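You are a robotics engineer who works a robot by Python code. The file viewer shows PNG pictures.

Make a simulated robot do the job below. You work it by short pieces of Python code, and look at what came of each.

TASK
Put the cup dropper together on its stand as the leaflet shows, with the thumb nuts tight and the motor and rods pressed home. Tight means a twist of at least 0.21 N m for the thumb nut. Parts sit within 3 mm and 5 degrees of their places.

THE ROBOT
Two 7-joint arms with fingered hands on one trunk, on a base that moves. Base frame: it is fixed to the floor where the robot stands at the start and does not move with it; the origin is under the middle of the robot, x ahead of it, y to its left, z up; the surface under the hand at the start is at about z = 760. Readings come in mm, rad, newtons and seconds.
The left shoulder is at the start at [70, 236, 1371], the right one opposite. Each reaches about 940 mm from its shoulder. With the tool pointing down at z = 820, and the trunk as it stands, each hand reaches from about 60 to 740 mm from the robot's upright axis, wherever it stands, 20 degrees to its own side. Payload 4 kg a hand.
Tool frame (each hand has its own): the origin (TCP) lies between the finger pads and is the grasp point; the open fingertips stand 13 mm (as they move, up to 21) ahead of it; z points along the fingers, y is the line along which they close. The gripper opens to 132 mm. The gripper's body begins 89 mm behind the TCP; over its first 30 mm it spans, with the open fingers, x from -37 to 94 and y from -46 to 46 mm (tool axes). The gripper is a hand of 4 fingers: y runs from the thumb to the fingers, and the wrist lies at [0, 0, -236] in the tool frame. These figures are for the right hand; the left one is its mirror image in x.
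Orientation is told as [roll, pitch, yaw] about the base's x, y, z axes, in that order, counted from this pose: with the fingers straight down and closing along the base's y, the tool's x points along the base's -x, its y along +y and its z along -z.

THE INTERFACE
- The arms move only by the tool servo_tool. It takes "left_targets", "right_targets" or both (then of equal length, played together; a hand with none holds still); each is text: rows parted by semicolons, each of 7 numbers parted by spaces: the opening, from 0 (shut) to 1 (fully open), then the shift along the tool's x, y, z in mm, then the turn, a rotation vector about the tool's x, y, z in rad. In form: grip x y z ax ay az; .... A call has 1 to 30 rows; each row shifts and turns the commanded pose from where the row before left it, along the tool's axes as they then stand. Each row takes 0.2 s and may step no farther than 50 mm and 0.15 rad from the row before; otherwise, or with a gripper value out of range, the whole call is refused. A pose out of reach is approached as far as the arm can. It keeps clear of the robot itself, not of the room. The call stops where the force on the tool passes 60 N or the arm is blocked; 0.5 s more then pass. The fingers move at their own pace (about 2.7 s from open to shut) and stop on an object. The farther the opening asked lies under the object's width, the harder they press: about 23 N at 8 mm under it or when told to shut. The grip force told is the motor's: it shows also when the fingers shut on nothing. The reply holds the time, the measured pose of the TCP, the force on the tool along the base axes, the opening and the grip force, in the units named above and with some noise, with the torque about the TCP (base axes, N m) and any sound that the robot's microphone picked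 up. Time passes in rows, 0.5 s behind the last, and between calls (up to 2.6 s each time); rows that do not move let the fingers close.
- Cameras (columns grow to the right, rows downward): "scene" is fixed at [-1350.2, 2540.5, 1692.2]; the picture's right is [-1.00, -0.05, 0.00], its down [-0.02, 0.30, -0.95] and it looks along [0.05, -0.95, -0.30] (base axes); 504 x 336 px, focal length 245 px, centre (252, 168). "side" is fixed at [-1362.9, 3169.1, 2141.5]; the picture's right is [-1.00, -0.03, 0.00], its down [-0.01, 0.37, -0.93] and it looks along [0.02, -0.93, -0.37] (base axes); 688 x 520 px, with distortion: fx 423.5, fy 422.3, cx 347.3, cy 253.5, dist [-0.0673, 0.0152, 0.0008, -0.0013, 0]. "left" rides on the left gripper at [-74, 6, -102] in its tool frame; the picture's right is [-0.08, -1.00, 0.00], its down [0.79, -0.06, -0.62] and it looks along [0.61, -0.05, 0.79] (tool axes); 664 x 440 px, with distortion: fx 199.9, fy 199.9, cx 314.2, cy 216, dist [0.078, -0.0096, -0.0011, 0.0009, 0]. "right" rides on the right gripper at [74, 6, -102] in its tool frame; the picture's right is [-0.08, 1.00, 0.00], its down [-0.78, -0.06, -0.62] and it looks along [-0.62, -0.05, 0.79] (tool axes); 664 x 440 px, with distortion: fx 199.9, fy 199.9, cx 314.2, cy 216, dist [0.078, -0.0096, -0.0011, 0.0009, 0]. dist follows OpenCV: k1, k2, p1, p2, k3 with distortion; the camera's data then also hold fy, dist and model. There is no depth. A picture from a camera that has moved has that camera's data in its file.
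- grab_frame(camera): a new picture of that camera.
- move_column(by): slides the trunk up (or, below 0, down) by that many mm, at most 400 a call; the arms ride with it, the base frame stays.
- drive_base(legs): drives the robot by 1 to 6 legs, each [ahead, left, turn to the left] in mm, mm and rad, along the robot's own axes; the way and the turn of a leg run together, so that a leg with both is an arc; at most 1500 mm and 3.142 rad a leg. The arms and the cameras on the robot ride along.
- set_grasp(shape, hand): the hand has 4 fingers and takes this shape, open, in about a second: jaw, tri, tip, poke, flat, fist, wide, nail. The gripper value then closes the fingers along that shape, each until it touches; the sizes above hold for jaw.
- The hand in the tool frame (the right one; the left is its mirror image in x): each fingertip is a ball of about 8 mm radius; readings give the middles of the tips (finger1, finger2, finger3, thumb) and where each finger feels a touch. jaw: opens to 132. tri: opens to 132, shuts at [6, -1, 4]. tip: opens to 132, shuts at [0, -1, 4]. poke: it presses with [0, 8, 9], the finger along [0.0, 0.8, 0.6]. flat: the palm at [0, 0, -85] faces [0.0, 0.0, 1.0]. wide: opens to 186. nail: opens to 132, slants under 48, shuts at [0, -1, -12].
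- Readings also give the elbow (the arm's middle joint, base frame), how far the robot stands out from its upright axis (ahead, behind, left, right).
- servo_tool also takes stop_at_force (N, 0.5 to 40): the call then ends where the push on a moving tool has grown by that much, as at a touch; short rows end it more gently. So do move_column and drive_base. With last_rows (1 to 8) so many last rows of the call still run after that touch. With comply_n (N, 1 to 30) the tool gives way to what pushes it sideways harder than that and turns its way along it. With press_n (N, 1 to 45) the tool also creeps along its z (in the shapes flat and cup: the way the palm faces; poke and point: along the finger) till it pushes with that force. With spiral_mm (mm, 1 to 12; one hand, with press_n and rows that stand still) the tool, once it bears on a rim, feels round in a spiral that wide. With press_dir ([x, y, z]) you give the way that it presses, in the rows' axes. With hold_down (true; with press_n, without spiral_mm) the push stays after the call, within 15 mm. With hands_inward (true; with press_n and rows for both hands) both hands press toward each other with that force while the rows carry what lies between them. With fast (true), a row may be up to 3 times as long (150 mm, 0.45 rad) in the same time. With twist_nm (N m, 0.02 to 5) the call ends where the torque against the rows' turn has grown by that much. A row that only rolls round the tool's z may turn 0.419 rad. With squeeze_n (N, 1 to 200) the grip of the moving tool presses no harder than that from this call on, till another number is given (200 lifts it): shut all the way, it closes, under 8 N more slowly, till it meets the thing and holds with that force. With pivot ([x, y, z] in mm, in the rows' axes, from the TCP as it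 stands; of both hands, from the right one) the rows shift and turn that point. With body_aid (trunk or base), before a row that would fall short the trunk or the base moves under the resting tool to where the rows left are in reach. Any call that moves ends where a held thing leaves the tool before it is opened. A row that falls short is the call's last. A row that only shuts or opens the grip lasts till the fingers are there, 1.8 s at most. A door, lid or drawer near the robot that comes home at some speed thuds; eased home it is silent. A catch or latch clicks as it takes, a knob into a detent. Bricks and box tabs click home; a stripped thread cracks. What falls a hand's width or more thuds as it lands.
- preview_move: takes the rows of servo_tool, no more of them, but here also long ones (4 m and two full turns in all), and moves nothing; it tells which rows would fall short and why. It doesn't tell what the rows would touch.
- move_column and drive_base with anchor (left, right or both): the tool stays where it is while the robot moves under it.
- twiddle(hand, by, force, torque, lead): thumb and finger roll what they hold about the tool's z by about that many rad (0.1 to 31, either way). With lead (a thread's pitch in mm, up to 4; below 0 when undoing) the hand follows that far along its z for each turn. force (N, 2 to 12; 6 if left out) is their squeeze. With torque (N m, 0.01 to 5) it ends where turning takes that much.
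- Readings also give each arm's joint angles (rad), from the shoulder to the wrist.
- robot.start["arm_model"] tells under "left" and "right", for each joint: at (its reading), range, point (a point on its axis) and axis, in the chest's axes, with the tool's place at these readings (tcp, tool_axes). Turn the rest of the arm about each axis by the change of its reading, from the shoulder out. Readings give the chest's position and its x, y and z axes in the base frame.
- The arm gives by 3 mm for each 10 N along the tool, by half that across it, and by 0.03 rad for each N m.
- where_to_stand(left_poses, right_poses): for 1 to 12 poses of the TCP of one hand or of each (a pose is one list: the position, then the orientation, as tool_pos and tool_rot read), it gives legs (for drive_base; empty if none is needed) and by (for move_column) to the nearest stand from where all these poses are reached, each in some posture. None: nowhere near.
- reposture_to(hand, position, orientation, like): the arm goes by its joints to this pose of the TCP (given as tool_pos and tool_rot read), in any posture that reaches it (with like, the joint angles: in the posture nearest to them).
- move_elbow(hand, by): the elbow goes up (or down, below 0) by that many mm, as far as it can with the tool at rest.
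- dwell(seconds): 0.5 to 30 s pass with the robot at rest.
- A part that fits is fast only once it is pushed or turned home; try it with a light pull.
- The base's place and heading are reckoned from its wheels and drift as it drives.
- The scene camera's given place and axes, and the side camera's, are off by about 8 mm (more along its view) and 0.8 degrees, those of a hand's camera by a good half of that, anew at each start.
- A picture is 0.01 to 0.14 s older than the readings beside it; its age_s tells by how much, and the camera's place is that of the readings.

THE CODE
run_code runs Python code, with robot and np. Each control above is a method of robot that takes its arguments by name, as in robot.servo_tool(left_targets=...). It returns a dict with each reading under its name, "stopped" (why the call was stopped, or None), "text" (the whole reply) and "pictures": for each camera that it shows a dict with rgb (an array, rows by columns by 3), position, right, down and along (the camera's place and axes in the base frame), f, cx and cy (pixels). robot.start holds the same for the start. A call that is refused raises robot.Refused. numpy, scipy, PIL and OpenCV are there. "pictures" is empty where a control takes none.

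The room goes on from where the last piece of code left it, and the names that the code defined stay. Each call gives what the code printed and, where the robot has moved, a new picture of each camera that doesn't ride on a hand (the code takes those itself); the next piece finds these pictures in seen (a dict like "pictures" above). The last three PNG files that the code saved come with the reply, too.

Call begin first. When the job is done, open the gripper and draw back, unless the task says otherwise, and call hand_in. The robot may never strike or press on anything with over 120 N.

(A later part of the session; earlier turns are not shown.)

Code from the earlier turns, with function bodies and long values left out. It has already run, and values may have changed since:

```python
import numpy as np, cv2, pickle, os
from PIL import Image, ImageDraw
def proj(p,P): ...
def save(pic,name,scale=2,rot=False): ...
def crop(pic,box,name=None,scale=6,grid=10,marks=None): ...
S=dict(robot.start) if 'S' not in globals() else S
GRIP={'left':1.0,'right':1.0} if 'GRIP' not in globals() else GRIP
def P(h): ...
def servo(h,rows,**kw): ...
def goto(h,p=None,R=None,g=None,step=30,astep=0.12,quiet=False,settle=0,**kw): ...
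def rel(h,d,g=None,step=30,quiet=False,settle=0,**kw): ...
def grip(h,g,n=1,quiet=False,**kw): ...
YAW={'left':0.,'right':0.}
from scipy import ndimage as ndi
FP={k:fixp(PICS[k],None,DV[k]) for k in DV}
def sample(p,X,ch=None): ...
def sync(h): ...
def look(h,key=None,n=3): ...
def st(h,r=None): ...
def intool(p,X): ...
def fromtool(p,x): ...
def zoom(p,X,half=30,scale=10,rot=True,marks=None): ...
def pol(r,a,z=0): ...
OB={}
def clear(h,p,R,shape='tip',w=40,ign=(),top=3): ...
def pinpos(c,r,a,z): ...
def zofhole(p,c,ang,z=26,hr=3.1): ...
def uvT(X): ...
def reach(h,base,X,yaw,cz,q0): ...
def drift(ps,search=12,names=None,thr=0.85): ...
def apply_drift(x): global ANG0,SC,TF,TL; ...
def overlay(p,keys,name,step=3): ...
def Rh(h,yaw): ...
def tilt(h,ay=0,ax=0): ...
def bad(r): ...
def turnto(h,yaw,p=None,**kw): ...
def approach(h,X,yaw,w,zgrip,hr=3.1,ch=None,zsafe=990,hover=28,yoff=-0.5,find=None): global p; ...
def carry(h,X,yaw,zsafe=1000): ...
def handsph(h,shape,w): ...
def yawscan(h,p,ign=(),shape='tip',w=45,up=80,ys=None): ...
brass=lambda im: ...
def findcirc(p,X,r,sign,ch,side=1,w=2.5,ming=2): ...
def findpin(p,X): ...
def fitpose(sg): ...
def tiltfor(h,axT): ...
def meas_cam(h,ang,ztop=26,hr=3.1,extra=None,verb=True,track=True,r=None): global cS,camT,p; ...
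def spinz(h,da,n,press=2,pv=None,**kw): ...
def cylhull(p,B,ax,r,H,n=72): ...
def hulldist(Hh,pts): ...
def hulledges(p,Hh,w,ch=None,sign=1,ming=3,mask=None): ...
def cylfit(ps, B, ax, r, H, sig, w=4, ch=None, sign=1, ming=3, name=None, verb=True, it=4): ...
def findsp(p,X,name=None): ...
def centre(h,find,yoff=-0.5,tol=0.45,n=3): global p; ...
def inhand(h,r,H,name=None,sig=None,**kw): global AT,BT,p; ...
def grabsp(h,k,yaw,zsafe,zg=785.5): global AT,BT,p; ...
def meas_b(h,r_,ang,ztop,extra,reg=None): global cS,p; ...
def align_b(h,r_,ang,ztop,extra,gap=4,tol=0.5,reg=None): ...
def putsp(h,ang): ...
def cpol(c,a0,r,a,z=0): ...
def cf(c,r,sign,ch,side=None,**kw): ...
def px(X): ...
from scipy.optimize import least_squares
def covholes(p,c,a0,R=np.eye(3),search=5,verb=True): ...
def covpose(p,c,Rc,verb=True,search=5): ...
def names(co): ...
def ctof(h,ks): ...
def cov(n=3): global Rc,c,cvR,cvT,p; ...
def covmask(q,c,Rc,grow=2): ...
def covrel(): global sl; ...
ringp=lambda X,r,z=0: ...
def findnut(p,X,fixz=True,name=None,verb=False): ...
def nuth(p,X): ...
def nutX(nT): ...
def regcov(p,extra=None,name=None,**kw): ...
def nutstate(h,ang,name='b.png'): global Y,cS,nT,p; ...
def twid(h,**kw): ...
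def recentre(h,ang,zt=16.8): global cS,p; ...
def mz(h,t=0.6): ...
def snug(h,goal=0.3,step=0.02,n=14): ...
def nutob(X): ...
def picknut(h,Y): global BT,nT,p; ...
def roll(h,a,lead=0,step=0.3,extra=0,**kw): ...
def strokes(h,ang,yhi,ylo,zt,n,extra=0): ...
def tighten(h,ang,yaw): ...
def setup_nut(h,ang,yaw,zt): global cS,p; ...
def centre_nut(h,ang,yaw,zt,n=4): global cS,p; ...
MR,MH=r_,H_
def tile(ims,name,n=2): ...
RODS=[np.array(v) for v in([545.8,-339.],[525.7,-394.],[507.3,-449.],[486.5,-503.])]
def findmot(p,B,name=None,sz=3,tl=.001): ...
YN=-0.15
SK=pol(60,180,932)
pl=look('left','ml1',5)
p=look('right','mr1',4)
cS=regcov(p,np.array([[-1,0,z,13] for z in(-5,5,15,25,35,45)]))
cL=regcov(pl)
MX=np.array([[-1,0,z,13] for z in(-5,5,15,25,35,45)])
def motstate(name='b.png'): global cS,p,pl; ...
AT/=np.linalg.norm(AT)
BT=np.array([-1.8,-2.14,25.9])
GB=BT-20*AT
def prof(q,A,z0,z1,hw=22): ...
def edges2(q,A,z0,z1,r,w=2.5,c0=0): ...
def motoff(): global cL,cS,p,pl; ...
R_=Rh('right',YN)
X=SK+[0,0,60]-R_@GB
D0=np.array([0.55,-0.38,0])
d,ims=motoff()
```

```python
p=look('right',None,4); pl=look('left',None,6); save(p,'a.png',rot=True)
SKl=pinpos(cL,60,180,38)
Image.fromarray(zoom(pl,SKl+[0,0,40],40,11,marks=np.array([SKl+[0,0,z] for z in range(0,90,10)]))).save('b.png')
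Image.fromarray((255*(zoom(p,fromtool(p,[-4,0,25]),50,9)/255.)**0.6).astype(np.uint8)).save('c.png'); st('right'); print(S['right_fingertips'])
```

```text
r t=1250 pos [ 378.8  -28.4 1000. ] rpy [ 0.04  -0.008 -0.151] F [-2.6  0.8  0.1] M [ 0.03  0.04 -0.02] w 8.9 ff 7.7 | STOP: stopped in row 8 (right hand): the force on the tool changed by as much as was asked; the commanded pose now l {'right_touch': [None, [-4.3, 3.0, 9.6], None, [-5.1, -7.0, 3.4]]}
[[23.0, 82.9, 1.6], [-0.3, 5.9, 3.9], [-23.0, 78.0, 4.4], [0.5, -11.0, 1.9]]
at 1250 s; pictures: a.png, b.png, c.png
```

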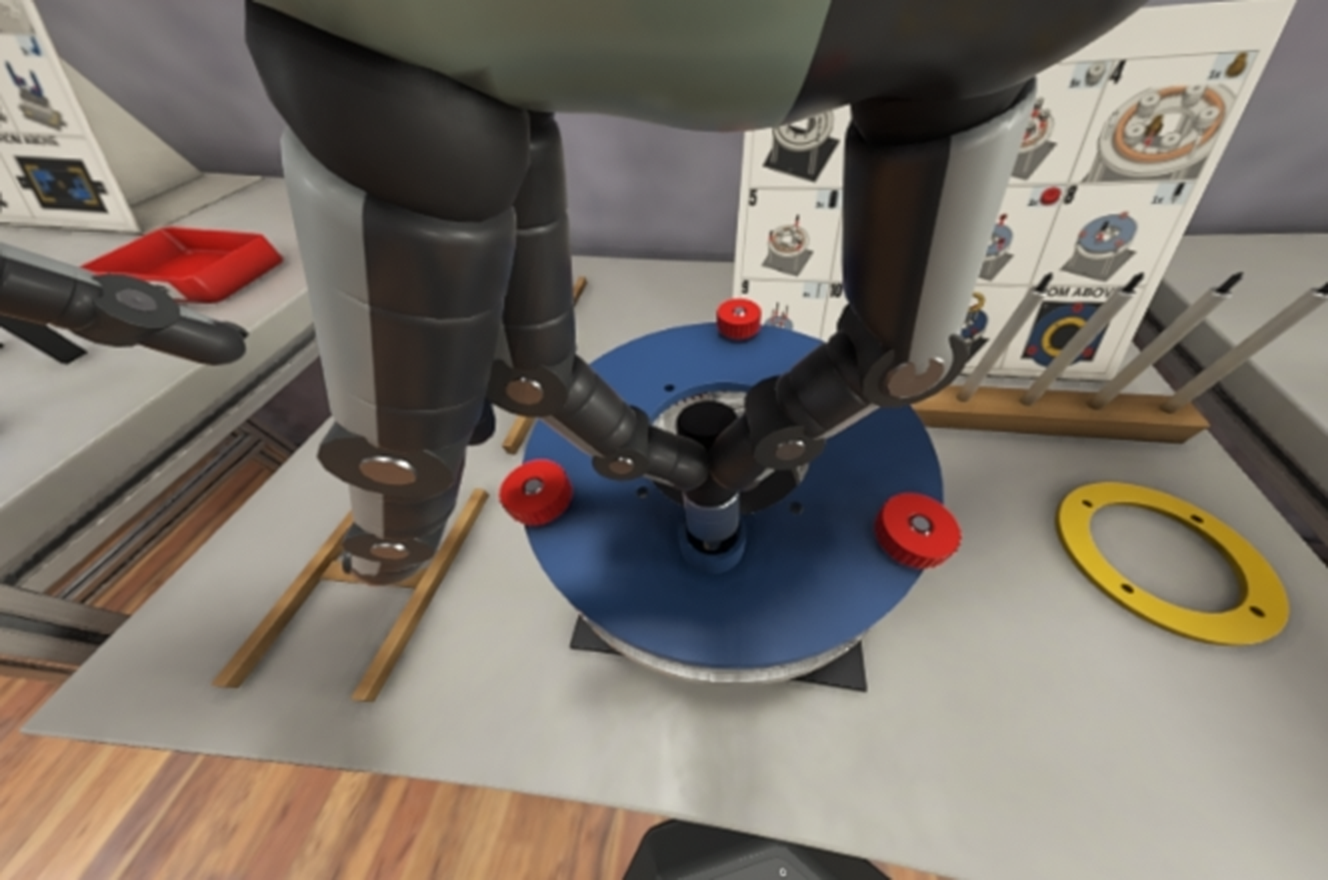

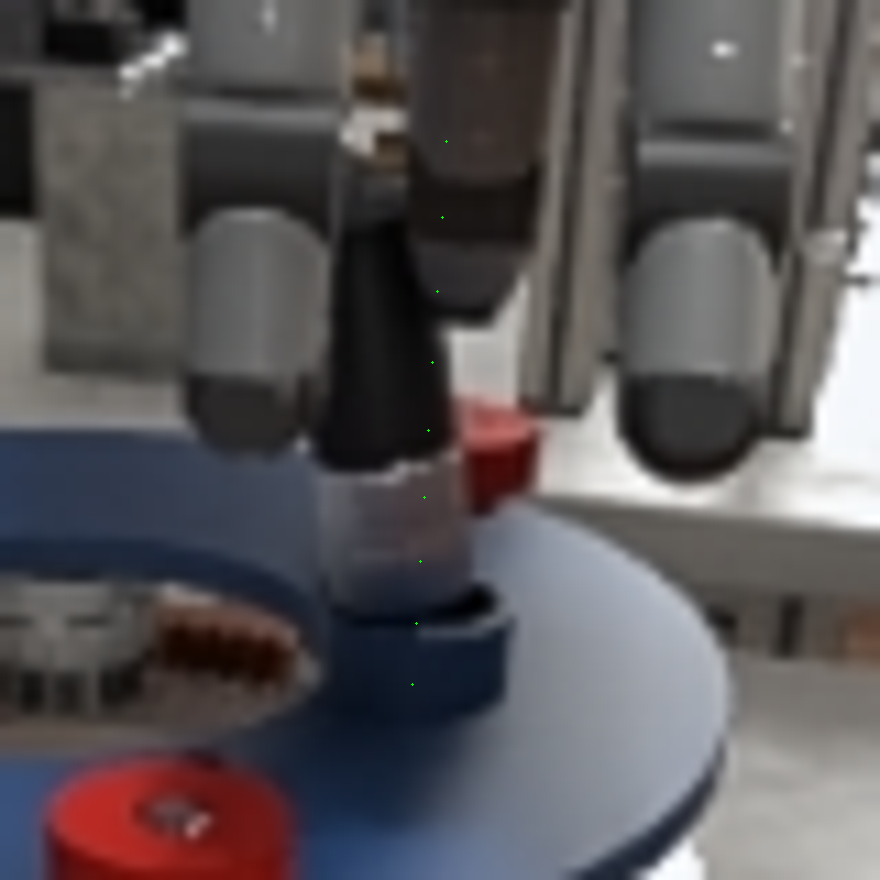

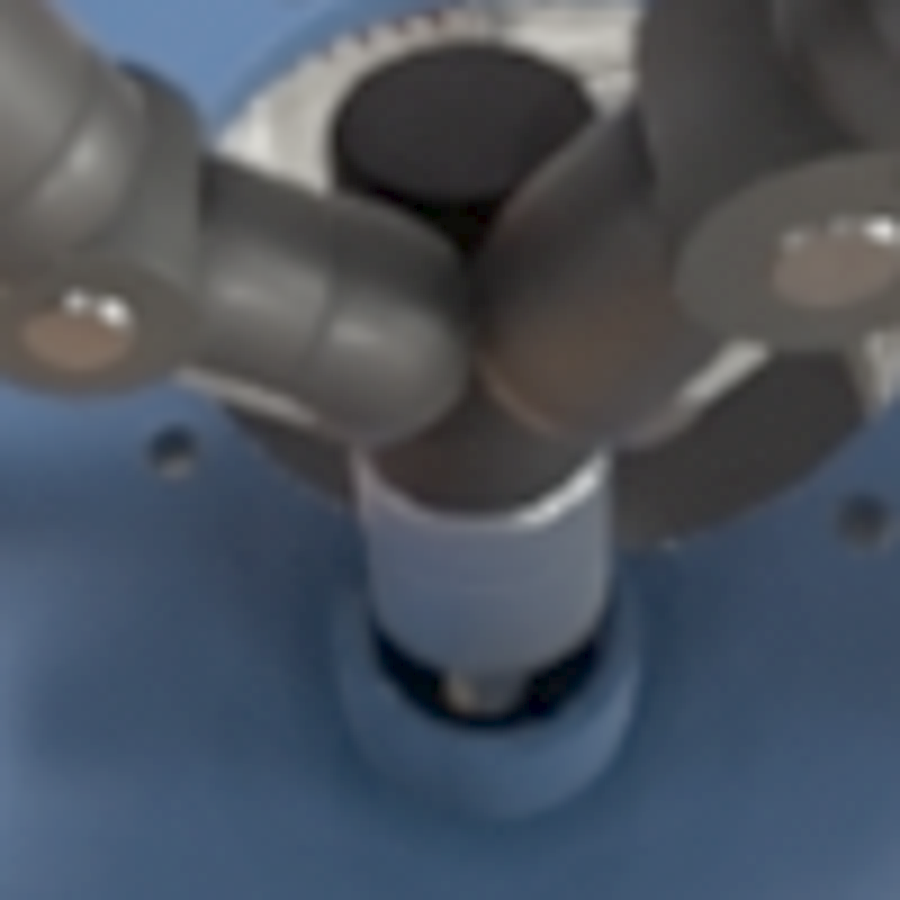

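```python
grip('right',40/132,3)
def motlook(name='b.png'):
    global p,pl,cS,cL
    p=look('right',None,4); pl=look('left',None,6); cS=regcov(p,MX,verb=False); cL=regcov(pl,verb=False); SKl=pinpos(cL,60,180,38)
    tile([zoom(pl,SKl+[0,0,35],36,13,marks=np.array([SKl+[0,0,z] for z in range(0,90,10)])),(255*(zoom(p,pinpos(cS,60,180,38+35),50,9,marks=np.array([pinpos(cS,60,180,38+z) for z in range(0,80,10)]))/255.)**0.6).astype(np.uint8)],name)
motlook()
```

```text
r t=1252 pos [ 379.9  -27.6 1000.9] rpy [ 0.038 -0.008 -0.148] F [ 0.2 -0.5 -1.4] M [-0.03 -0.04 -0.01] w 39.8 ff 0.1  {'right_mean force': [-0.71, -0.01, 0.14]}
at 1252 s; pictures: scene, side, b.png
```

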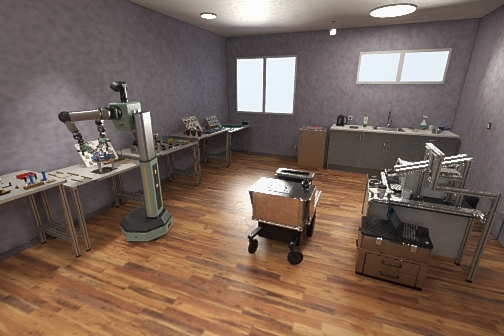

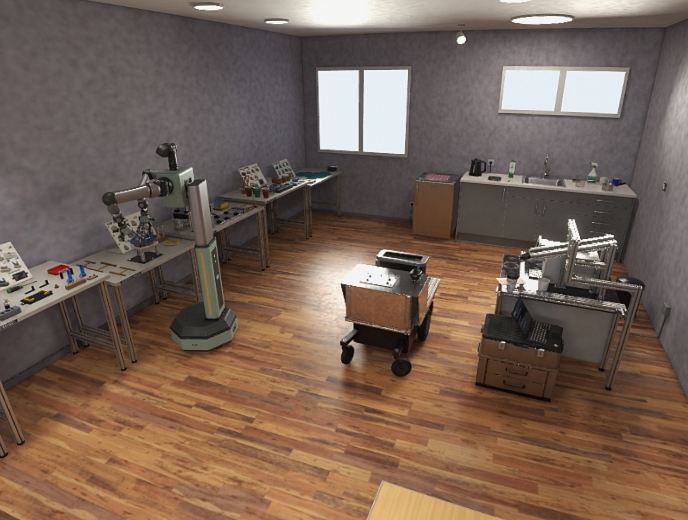

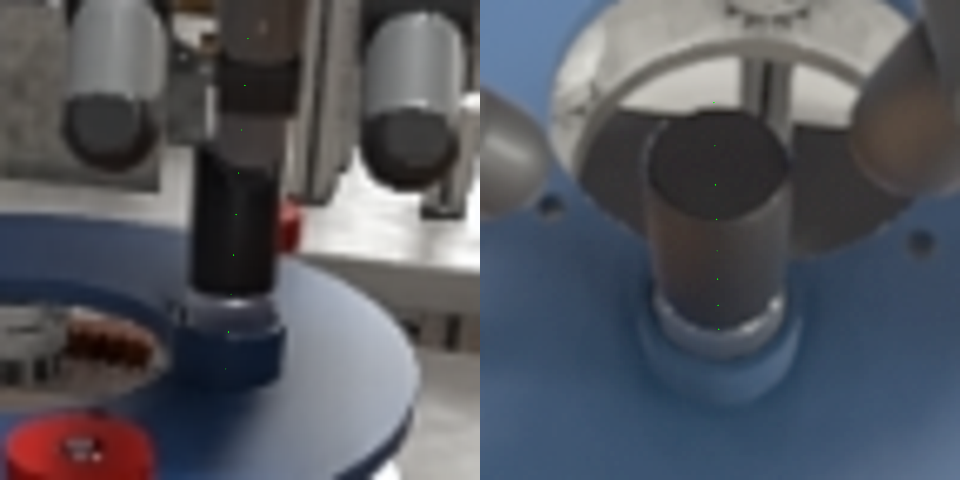

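```python
def mottop(name=None):
    global p,cS
    p=look('right',None,4); cS=regcov(p,MX,verb=False); A=pinpos(cS,60,180,38)
    return A
tilt('right',0); sync('right'); r=goto('right',[SK[0],SK[1],1020],Rh('right',YN),step=8,settle=1,quiet=True)
def topz(q,c_,z0=55,name=None):
    A=pinpos(c_,60,180,38); q['mask']=None
    zs=np.arange(z0-7,z0+5,0.25); sc=[]
    a=np.linspace(0,2*np.pi,72,endpoint=False); dd=np.c_[np.cos(a),np.sin(a),0*a]
    for z in zs:
        vi,_=sample(q,(A+[0,0,z]+dd*9.7)[None],None); vo,_=sample(q,(A+[0,0,z]+dd*11.3)[None],None); sc.append(np.mean(np.abs(np.sqrt(vo)-np.sqrt(vi))**.5))
    z=zs[int(np.argmax(ndi.gaussian_filter1d(sc,2)))]
    return z,(255*(zoom(q,A+[0,0,35],45,10,marks=np.vstack([ringp(A,10.5,z)[::2],ringp(A,14.2,14.5)[::3]]))/255.)**0.6).astype(np.uint8)
A=mottop(); z0,im0=topz(p,cS); print('top over cover',z0); Image.fromarray(im0).save('a.png')
grip('right',0,3,squeeze_n=200); print(S['right_fingertips'])
A=mottop(); d=A-fromtool(p,[-1.0,-1.5,0]); print(d)
rel('right',[d[0],d[1],-10],step=5,settle=1,quiet=True); A=mottop(); d=A-fromtool(p,[-1.0,-1.5,0]); print(d)
r=rel('right',[d[0],d[1],-14],step=1,stop_at_force=3); A=mottop(); print('TCP over cover',P('right')[2]-A[2]); motlook()
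```

```text
top over cover 57.5
r t=1256 pos [ 381.5  -30.9 1019.2] rpy [ 0.001  0.    -0.148] F [-1.  -0.1 -0.7] M [ 0.01 -0.01 -0.03] w 0.0 ff 23.2  {'right_mean force': [0.04, -0.01, -0.09]}
[[23.2, 93.0, -5.2], [0.4, 2.8, 4.9], [-23.3, 95.2, -6.6], [-0.4, -7.8, 3.6]]
[ -0.028   2.38  -89.174]
[ -0.383  -0.636 -79.346]
r t=1260 pos [ 381.6  -29.2 1001.3] rpy [ 0.001  0.    -0.148] F [ 0.3 -0.5  0.6] M [-0.02 -0.01 -0.03] w 0.0 ff 23.1 | STOP: stopped in row 12 (right hand): the force on the tool changed by as much as was asked; the commanded pose now  {'heard': 'snap'}
TCP over cover 71.221270020833
at 1260 s; pictures: scene, side, a.png, b.png
```

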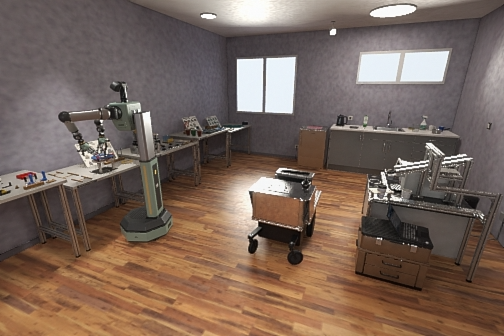

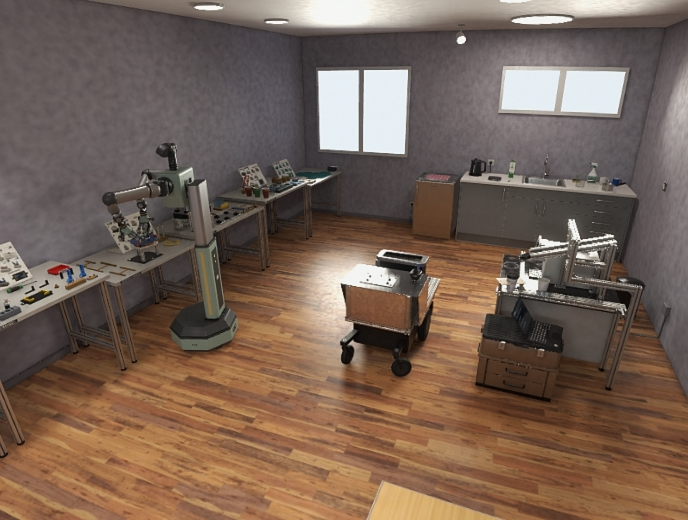

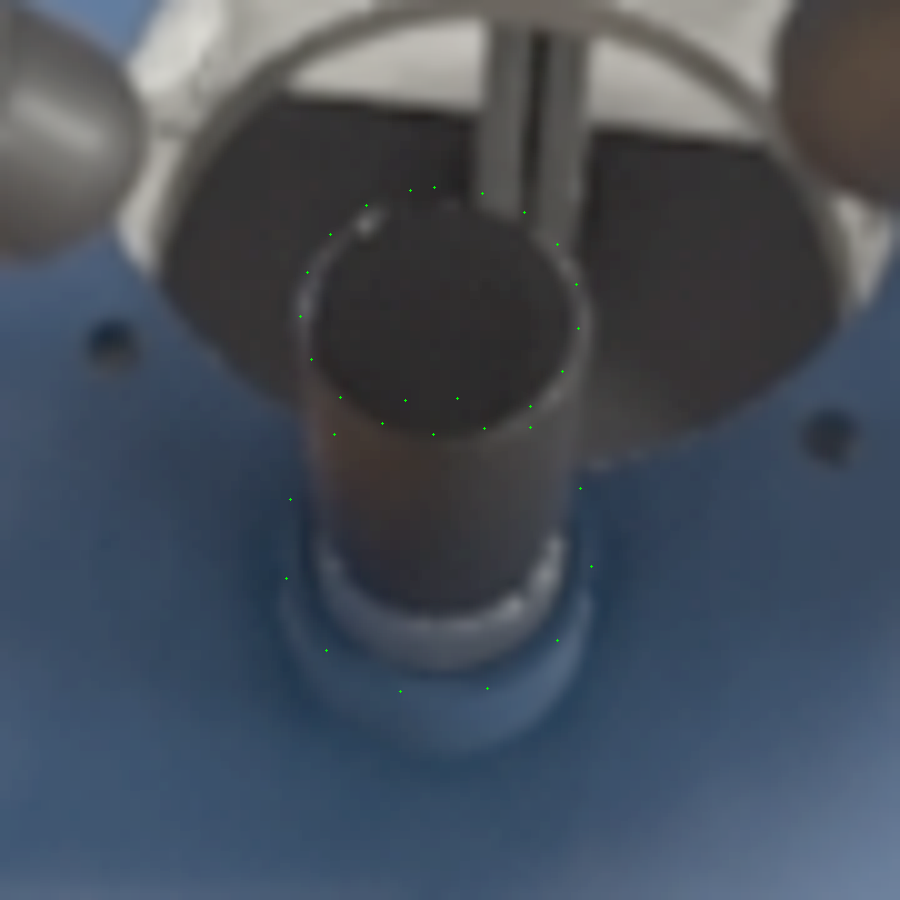

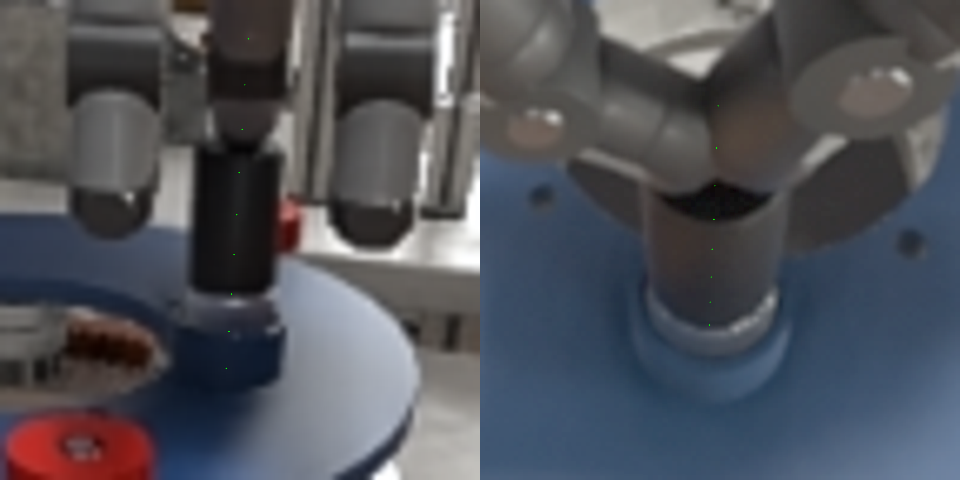

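```python
def sidez(q,c_,A=None,z0=10,z1=70,hw=5):
    A=pinpos(c_,60,180,38) if A is None else A
    v=np.array(A)-q['position']; v[2]=0; v/=np.linalg.norm(v); s_=np.array([v[1],-v[0],0]); zs=np.arange(z0,z1,0.1)
    X=np.array(A)-10.5*v+np.linspace(-hw,hw,9)[None,:,None]*s_+zs[:,None,None]*np.array([0,0,1.])
    uv=proj(q,X.reshape(-1,3)).reshape(len(zs),9,2); g=ndi.map_coordinates(q['rgb'].mean(2),[uv[...,1],uv[...,0]],order=3).mean(1)
    return zs,g
def blackbottom(q,c_):
    zs,g=sidez(q,c_,None,17,32); dg=np.gradient(g); return zs[np.argmin(dg)]
print('before',blackbottom(pl,cL)); cL0=cL.copy()
r=servo('right',[[0,0,0,0,0,0,0]]*14,press_n=25); st('right'); print(r['text'][-500:])
pl=look('left',None,6); cL=regcov(pl,verb=False); print('pressed',blackbottom(pl,cL)); motlook()
```

```text
before 22.900000000000084
r t=1263 pos [ 382.2  -28.4 1001.4] rpy [-0.001 -0.001 -0.146] F [-2.4 -2.4 25.1] M [-0.16  0.07  0.  ] w 0.0 ff 22.9  {'right_mean force': [-1.93, -2.63, 23.07]}
[23.5, 77.8, 3.8], [-0.3, 3.1, 3.9], [-23.3, 77.9, 3.8], [0.1, -6.9, 2.0]]
right_joint angles: [1.58, 0.236, -1.99, 1.993, -1.185, -0.162, 1.881]
right_elbow: [420.2, -285.9, 1422.4]
right joints allow a turn about the tool's z of: [1.222, -5.061]
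trunk travel left (down, up): [-914.0, 26.0]
robot x, y, heading: [4.9, -1.2, 0.009]
stands out: [502.0, 288.0, 575.0, 359.0]
chest position: [2.6, -1.2, 1435.5]
chest axes: [[0.9999, 0.0102, -0.0014], [-0.0102, 0.9999, -0.0007], [0.0013, 0.0007, 1.0]]
pressed 23.000000000000085
at 1263 s; pictures: scene, side, b.png
```

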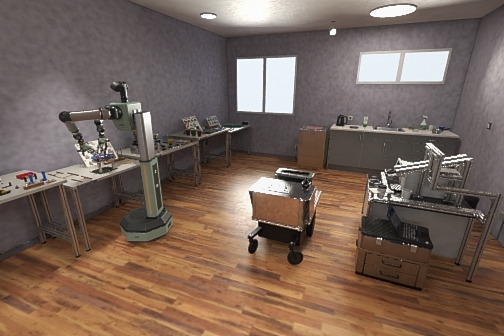

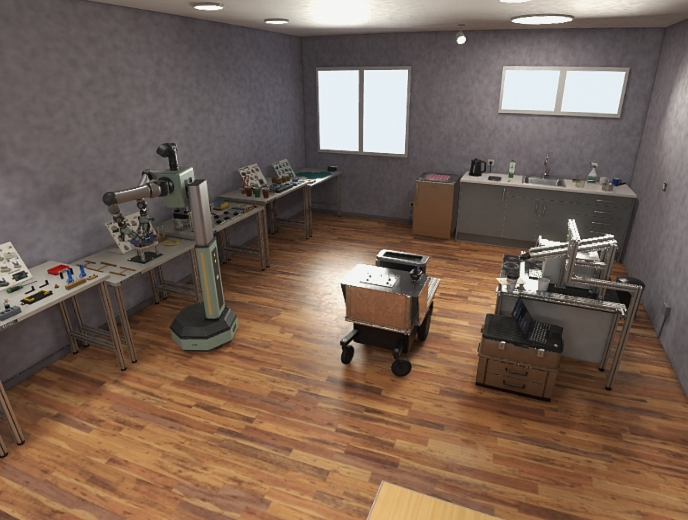

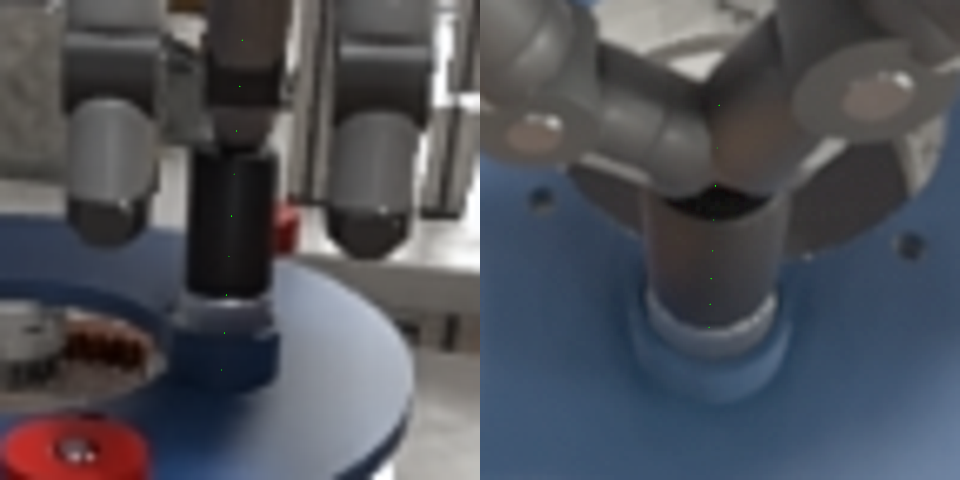

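```python
r=rel('right',[0,0,14],step=4); grip('right',36/132,2,quiet=True)
A=mottop(); d=A+[0,0,55]-fromtool(p,[-1.0,-0.5,-4]); print(d)
rel('right',[d[0],d[1],0],quiet=True); r=rel('right',[0,0,d[2]],step=4,stop_at_force=3,settle=1)
grip('right',0.03,3,squeeze_n=10)
r=rel('right',[0,0,5],step=0.5,stop_at_force=4); r=robot.dwell(seconds=0.6); S.update(r); print(S['right_mean force'])
pl=look('left',None,6); cL=regcov(pl,verb=False); print('pulled',blackbottom(pl,cL))
grip('right',40/132,3); pl=look('left',None,6); cL=regcov(pl,verb=False); print('released',blackbottom(pl,cL)); motlook()
```

```text
r t=1264 pos [ 381.   -29.1 1005.8] rpy [ 0.     0.    -0.147] F [ 0.9  0.  -0.9] M [-0.06  0.01 -0.02] w 0.0 ff 23.3  
[  0.199  -1.378 -24.139]
r t=1268 pos [380.5 -30.4 982.9] rpy [ 0.     0.    -0.147] F [ 0.   0.1 -1.2] M [ 0.02 -0.02 -0.02] w 35.7 ff 0.0  
r t=1269 pos [380.4 -30.5 982.5] rpy [ 0.     0.    -0.147] F [-0.8 -0.3 -0.4] M [0.01 0.   0.  ] w 17.2 ff 10.4  {'right_touch': [None, [-1.4, 10.5, 4.8], None, [0.1, -11.1, 3.7]], 'right_mean force': [-0.07, 0.1, 0.34]}
r t=1271 pos [380.4 -30.6 982.9] rpy [ 0.     0.    -0.147] F [-1.3 -0.2 -0.3] M [0.06 0.04 0.05] w 16.9 ff 10.3 | STOP: stopped in row 6 (right hand): the force on the tool changed by as much as was asked; the commanded pose now l {'right_touch': [None, [-1.0, 11.0, 4.8], None, [0.6, -11.2, 3.3]]}
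[-0.52, 0.07, 0.03]
pulled 22.400000000000077
r t=1273 pos [380.6 -30.7 983.4] rpy [ 0.     0.    -0.147] F [0.1 0.9 0.1] M [ 0.03  0.   -0.02] w 40.3 ff 0.1  {'right_mean force': [-0.13, 0.14, -0.29]}
released 22.900000000000084
at 1273 s; pictures: scene, side, b.png
```

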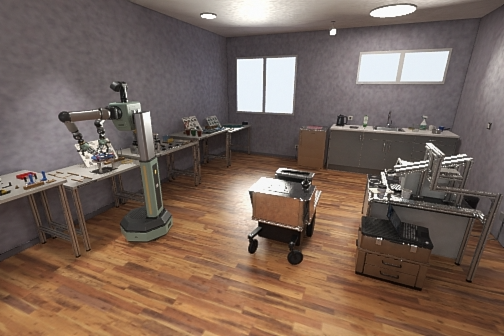

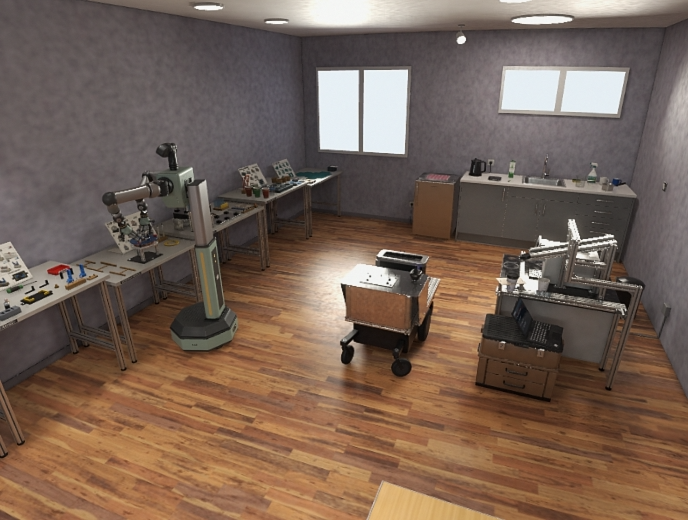

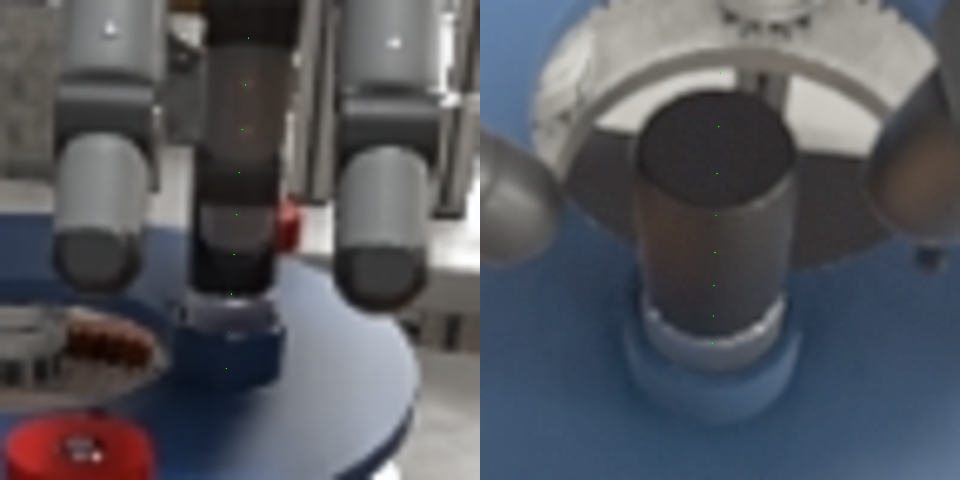

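```python
sync('right'); r=rel('right',[0,0,45],step=10,quiet=True)
OB['motor']=np.vstack([ringp(pol(60,180,z),11)[::2] for z in np.arange(946,987,5)])
YP=0.55; GRIP['right']=26/132
RG=lambda i: np.r_[RODS[i],899.5]
for i in range(4): print(i,[clear('right',RG(i)+[0,0,dz],Rh('right',YP),'tip',26,['rod%d'%j for j in range(i+1)],2) for dz in(0,30,100)])
r=turnto('right',YP,[RODS[0][0],RODS[0][1],1020],quiet=True); sync('right')
r=goto('right',RG(0)+[0,0,45],Rh('right',YP),step=10,settle=1)
p=look('right','r0a',5); save(p,'a.png',rot=True)
T_=np.r_[RODS[0],903]
Image.fromarray(zoom(p,T_,22,20,marks=np.vstack([ringp(T_,6)[::2],T_+[0,0,15]]))).save('b.png')
```

```text
0 [[(28.3, 'rod1'), (79.7, 'rod2')], [(36.1, 'rod1'), (86.7, 'cover')], [(78.7, 'rod1'), (115.1, 'cover')]]
1 [[(27.0, 'rod2'), (79.5, 'rod3')], [(34.9, 'rod2'), (86.5, 'rod3')], [(78.1, 'rod2'), (116.0, 'rod3')]]
2 [[(28.3, 'rod3'), (89.4, 'leaflet')], [(35.9, 'rod3'), (103.2, 'leaflet')], [(78.6, 'rod3'), (135.5, 'leaflet')]]
3 [[(92.0, 'leaflet'), (98.0, 'tableR')], [(105.6, 'leaflet'), (118.3, 'tableR')], [(137.6, 'leaflet'), (176.2, 'tableR')]]
r t=1280 pos [ 547.  -335.9  944.3] rpy [ 0.003 -0.002  0.552] F [-0.5 -0.1 -0.3] M [-0.02 -0.03  0.02] w 24.8 ff 0.0
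at 1280 s; pictures: scene, side, a.png, b.png
```

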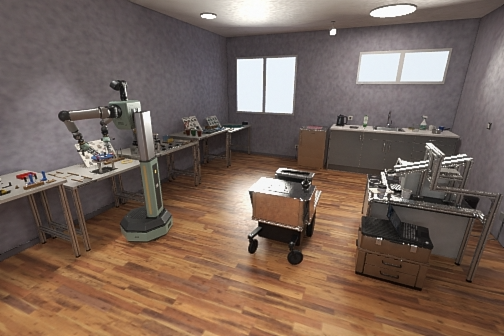

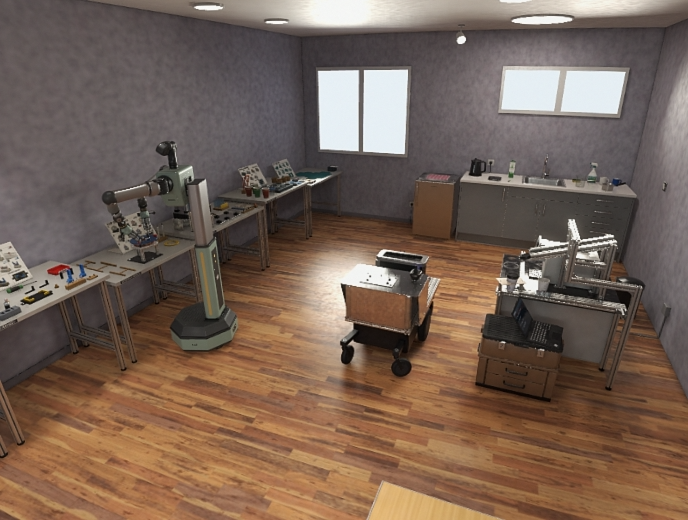

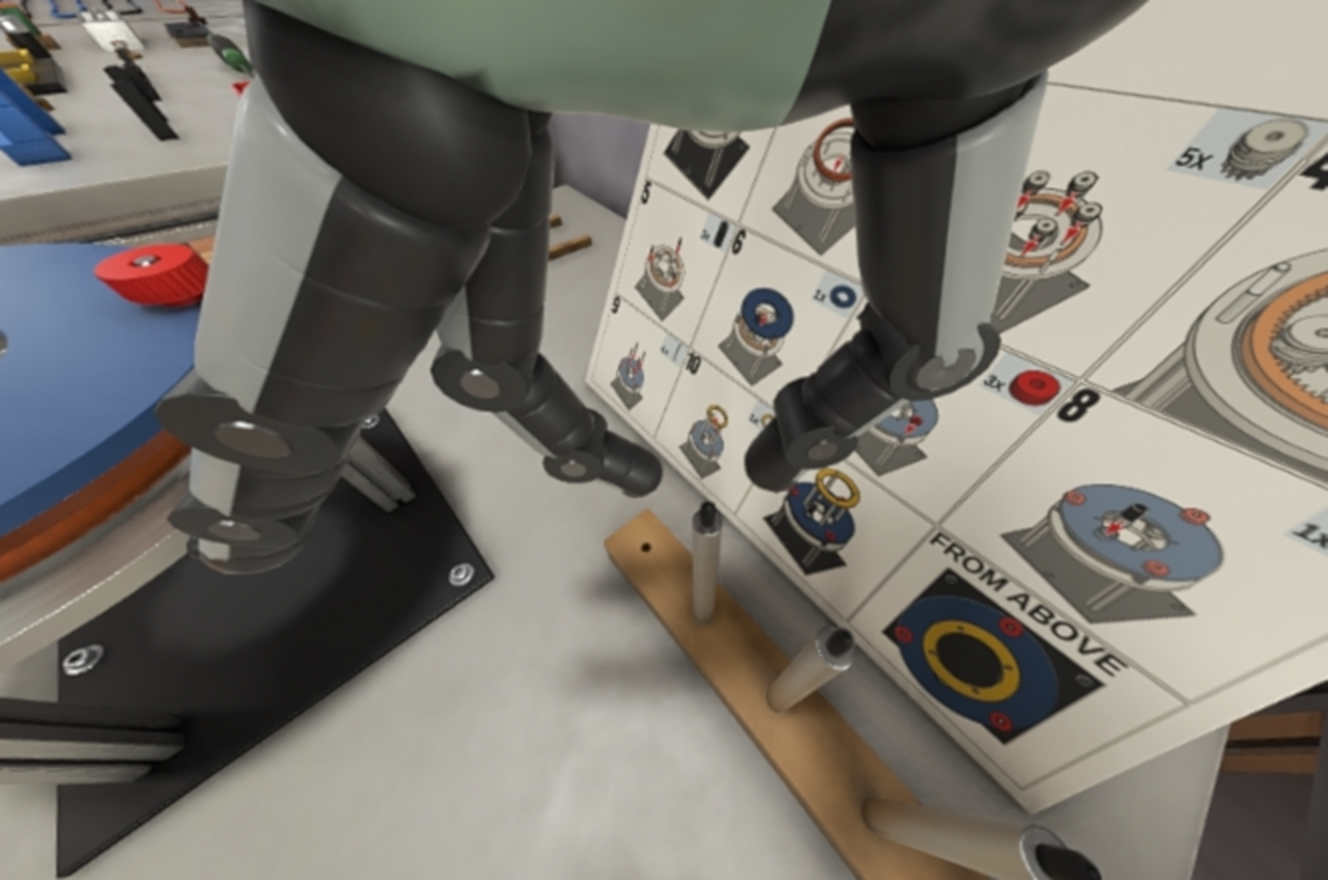

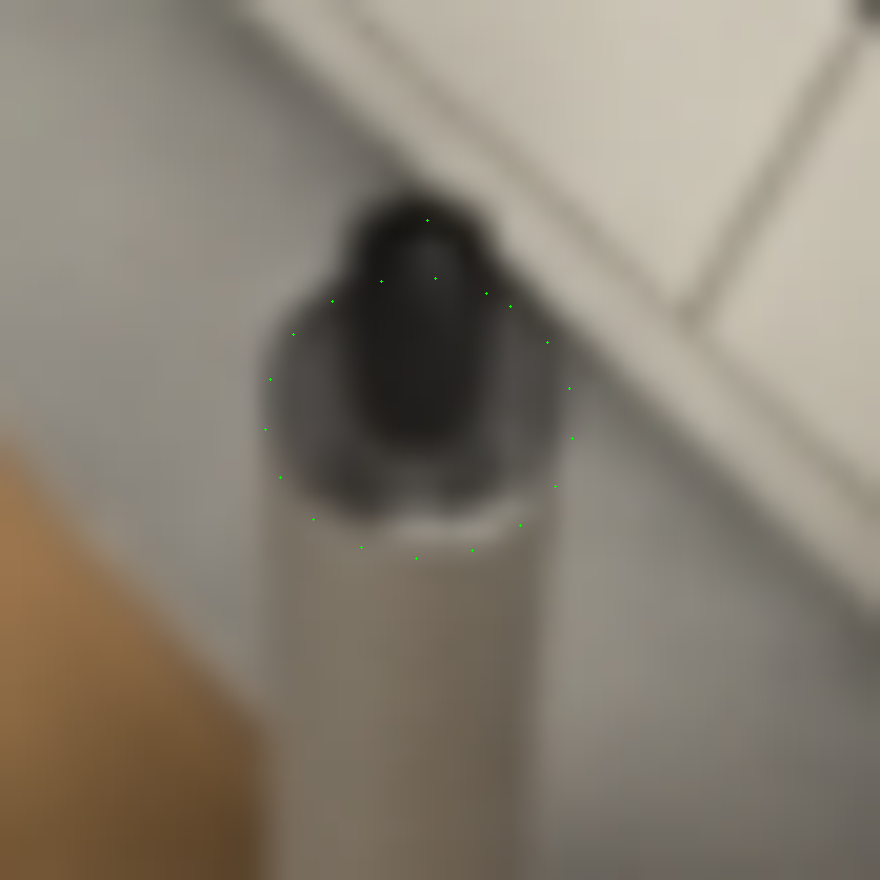

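```python
for k_,a_r in(('r0b',1.5),('r0c',-3.0)):
    roll('right',a_r,step=0.3); servo('right',[[GRIP['right'],0,0,0,0,0,0]]); look('right',k_,5)
roll('right',1.5,step=0.3); servo('right',[[GRIP['right'],0,0,0,0,0,0]]); look('right','r0d',5); print(YAW)
tile([zoom(FP[k_],T_,22,20,marks=np.vstack([ringp(T_,6)[::2],T_+[0,0,15]])) for k_ in('r0a','r0b','r0c','r0d')]+[zoom(FP['mo2'],T_,30,16,marks=np.vstack([ringp(T_,6)[::2],T_+[0,0,15]])),zoom(FP['mo1'],T_,30,16,marks=np.vstack([ringp(T_,6)[::2],T_+[0,0,15]]))],'a.png',3)
for k_ in('r0a','r0b','r0c','r0d'): print(FP[k_]['tool'][0].round(2))
```

```text
{'left': 1.42, 'right': np.float64(0.5528859773349581)}
[ 546.16 -336.35  943.57]
[ 546.6  -338.54  945.48]
[ 546.83 -337.38  944.41]
[ 546.95 -338.25  944.56]
at 1287 s; pictures: scene, side, a.png
```

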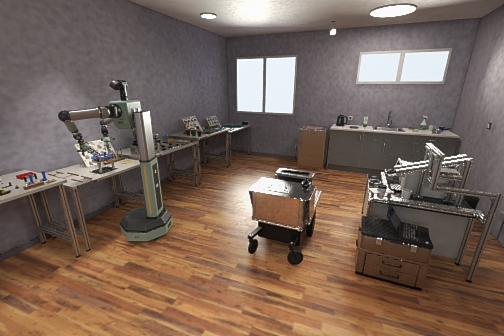

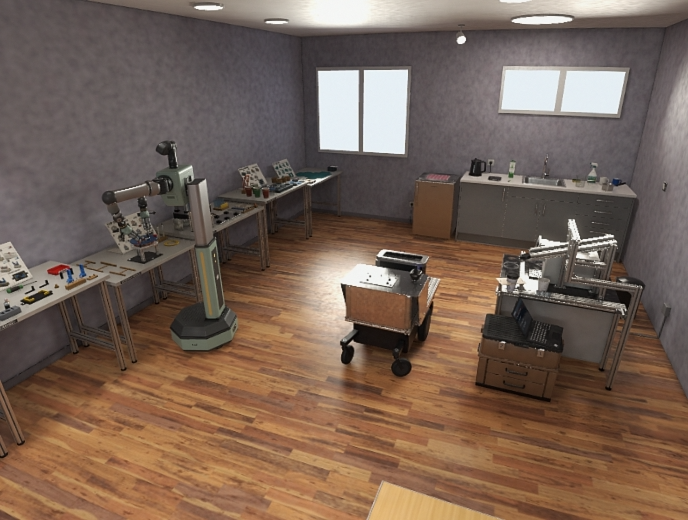

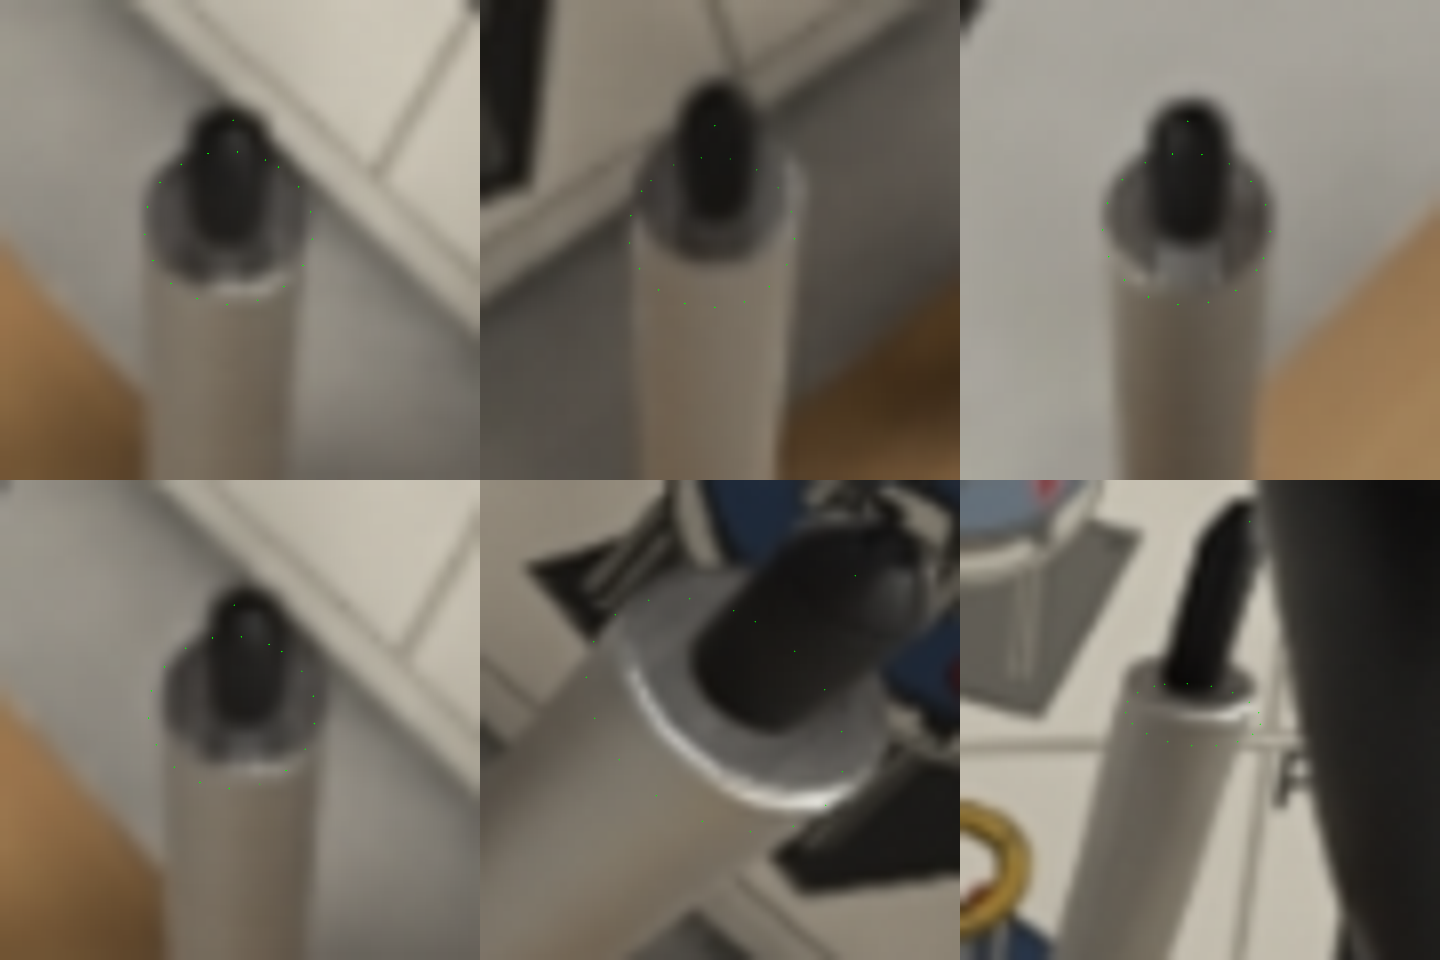

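```python
def revhull(p,B,ax,prof_,n=48):
    a=np.linspace(0,2*np.pi,n,endpoint=False); ax=ax/np.linalg.norm(ax); e1=np.cross(ax,[0,1.,0]); e1/=np.linalg.norm(e1); e2=np.cross(ax,e1)
    C=np.outer(np.cos(a),e1)+np.outer(np.sin(a),e2); uv=proj(p,np.vstack([B+ax*z+r*C for r,z in prof_]))
    return uv[cv2.convexHull(uv.astype(np.float32),returnPoints=False).ravel()]
PIN=[2.9,11.,16.]
def pinprof(x): return [(x[0],0),(x[0],x[1]),(0.9,x[2])]
def pinfit(ps,B,sig=(3,3,3,.001,.001,.001),ax=np.array([0,0,1.]),w=3,name=None,verb=True,each=False):
    x=np.r_[B,PIN].astype(float); x0=x.copy(); sig=np.array(sig,float)
    for _ in range(4):
        E=[hulledges(q,revhull(q,x[:3],ax,pinprof(x[3:])),w,lambda im:np.sqrt(np.clip(im.mean(2),1,60))*10,1,1.5,None) for q in ps]
        def res(x): return np.r_[np.concatenate([hulldist(revhull(q,x[:3],ax,pinprof(x[3:])),e) for q,e in zip(ps,E) if len(e)])/0.4,(x-x0)/sig]
        s=least_squares(res,x,loss='soft_l1'); x=s.x; w=max(1.5,w*.6)
    if verb: print('pin',x.round(2),'n',[len(e) for e in E],'med px %.2f'%(0.4*np.median(np.abs(s.fun))))
    if name:
        q=ps[0]; Hh=revhull(q,x[:3],ax,pinprof(x[3:])); c=Hh.mean(0); hw=22; box=[int(c[0])-hw,int(c[1])-hw,int(c[0])+hw,int(c[1])+hw]; sc=11
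        im=crop(q,box,scale=sc,grid=0,marks=E[0]).copy(); cv2.polylines(im,[((Hh-box[:2]+.5)*sc).astype(np.int32)],True,(255,0,255),1); name.append(im[::-1,::-1])
    return x
ks=('r0a','r0b','r0c','r0d'); T0=np.r_[RODS[0],906]; ims=[0]
for k_ in ks:
    x=pinfit([FP[k_]],T0,(3,3,.01,.001,.001,.001),name=ims); print('   in tool',intool(FP[k_],x[:3]).round(2))
x=pinfit([FP['mo1']],T0+[0,0,1],(3,3,.01,.3,2,2),name=ims,w=4)
x=pinfit([FP[k_] for k_ in ks],T0,(3,3,3,.3,2,2),name=ims)
tile(ims[1:],'a.png',3)
```

```text
pin [ 545.73 -338.9   906.      2.9    11.     16.  ] n [34] med px 0.38
   in tool [ 1.79 -2.09 37.56]
pin [ 546.63 -340.87  906.      2.9    11.     16.  ] n [35] med px 0.62
   in tool [-1.81 -1.45 39.48]
pin [ 546.7  -340.94  906.      2.9    11.     16.  ] n [30] med px 0.69
   in tool [ 3.29  1.89 38.39]
pin [ 545.71 -340.13  906.      2.9    11.     16.  ] n [39] med px 0.44
   in tool [ 2.13 -1.05 38.55]
pin [ 543.84 -335.62  907.      2.      7.68   13.22] n [56] med px 0.17
pin [ 545.95 -339.61  906.58    2.39    9.26   12.44] n [32, 32, 32, 32] med px 0.40
at 1287 s; pictures: a.png
```

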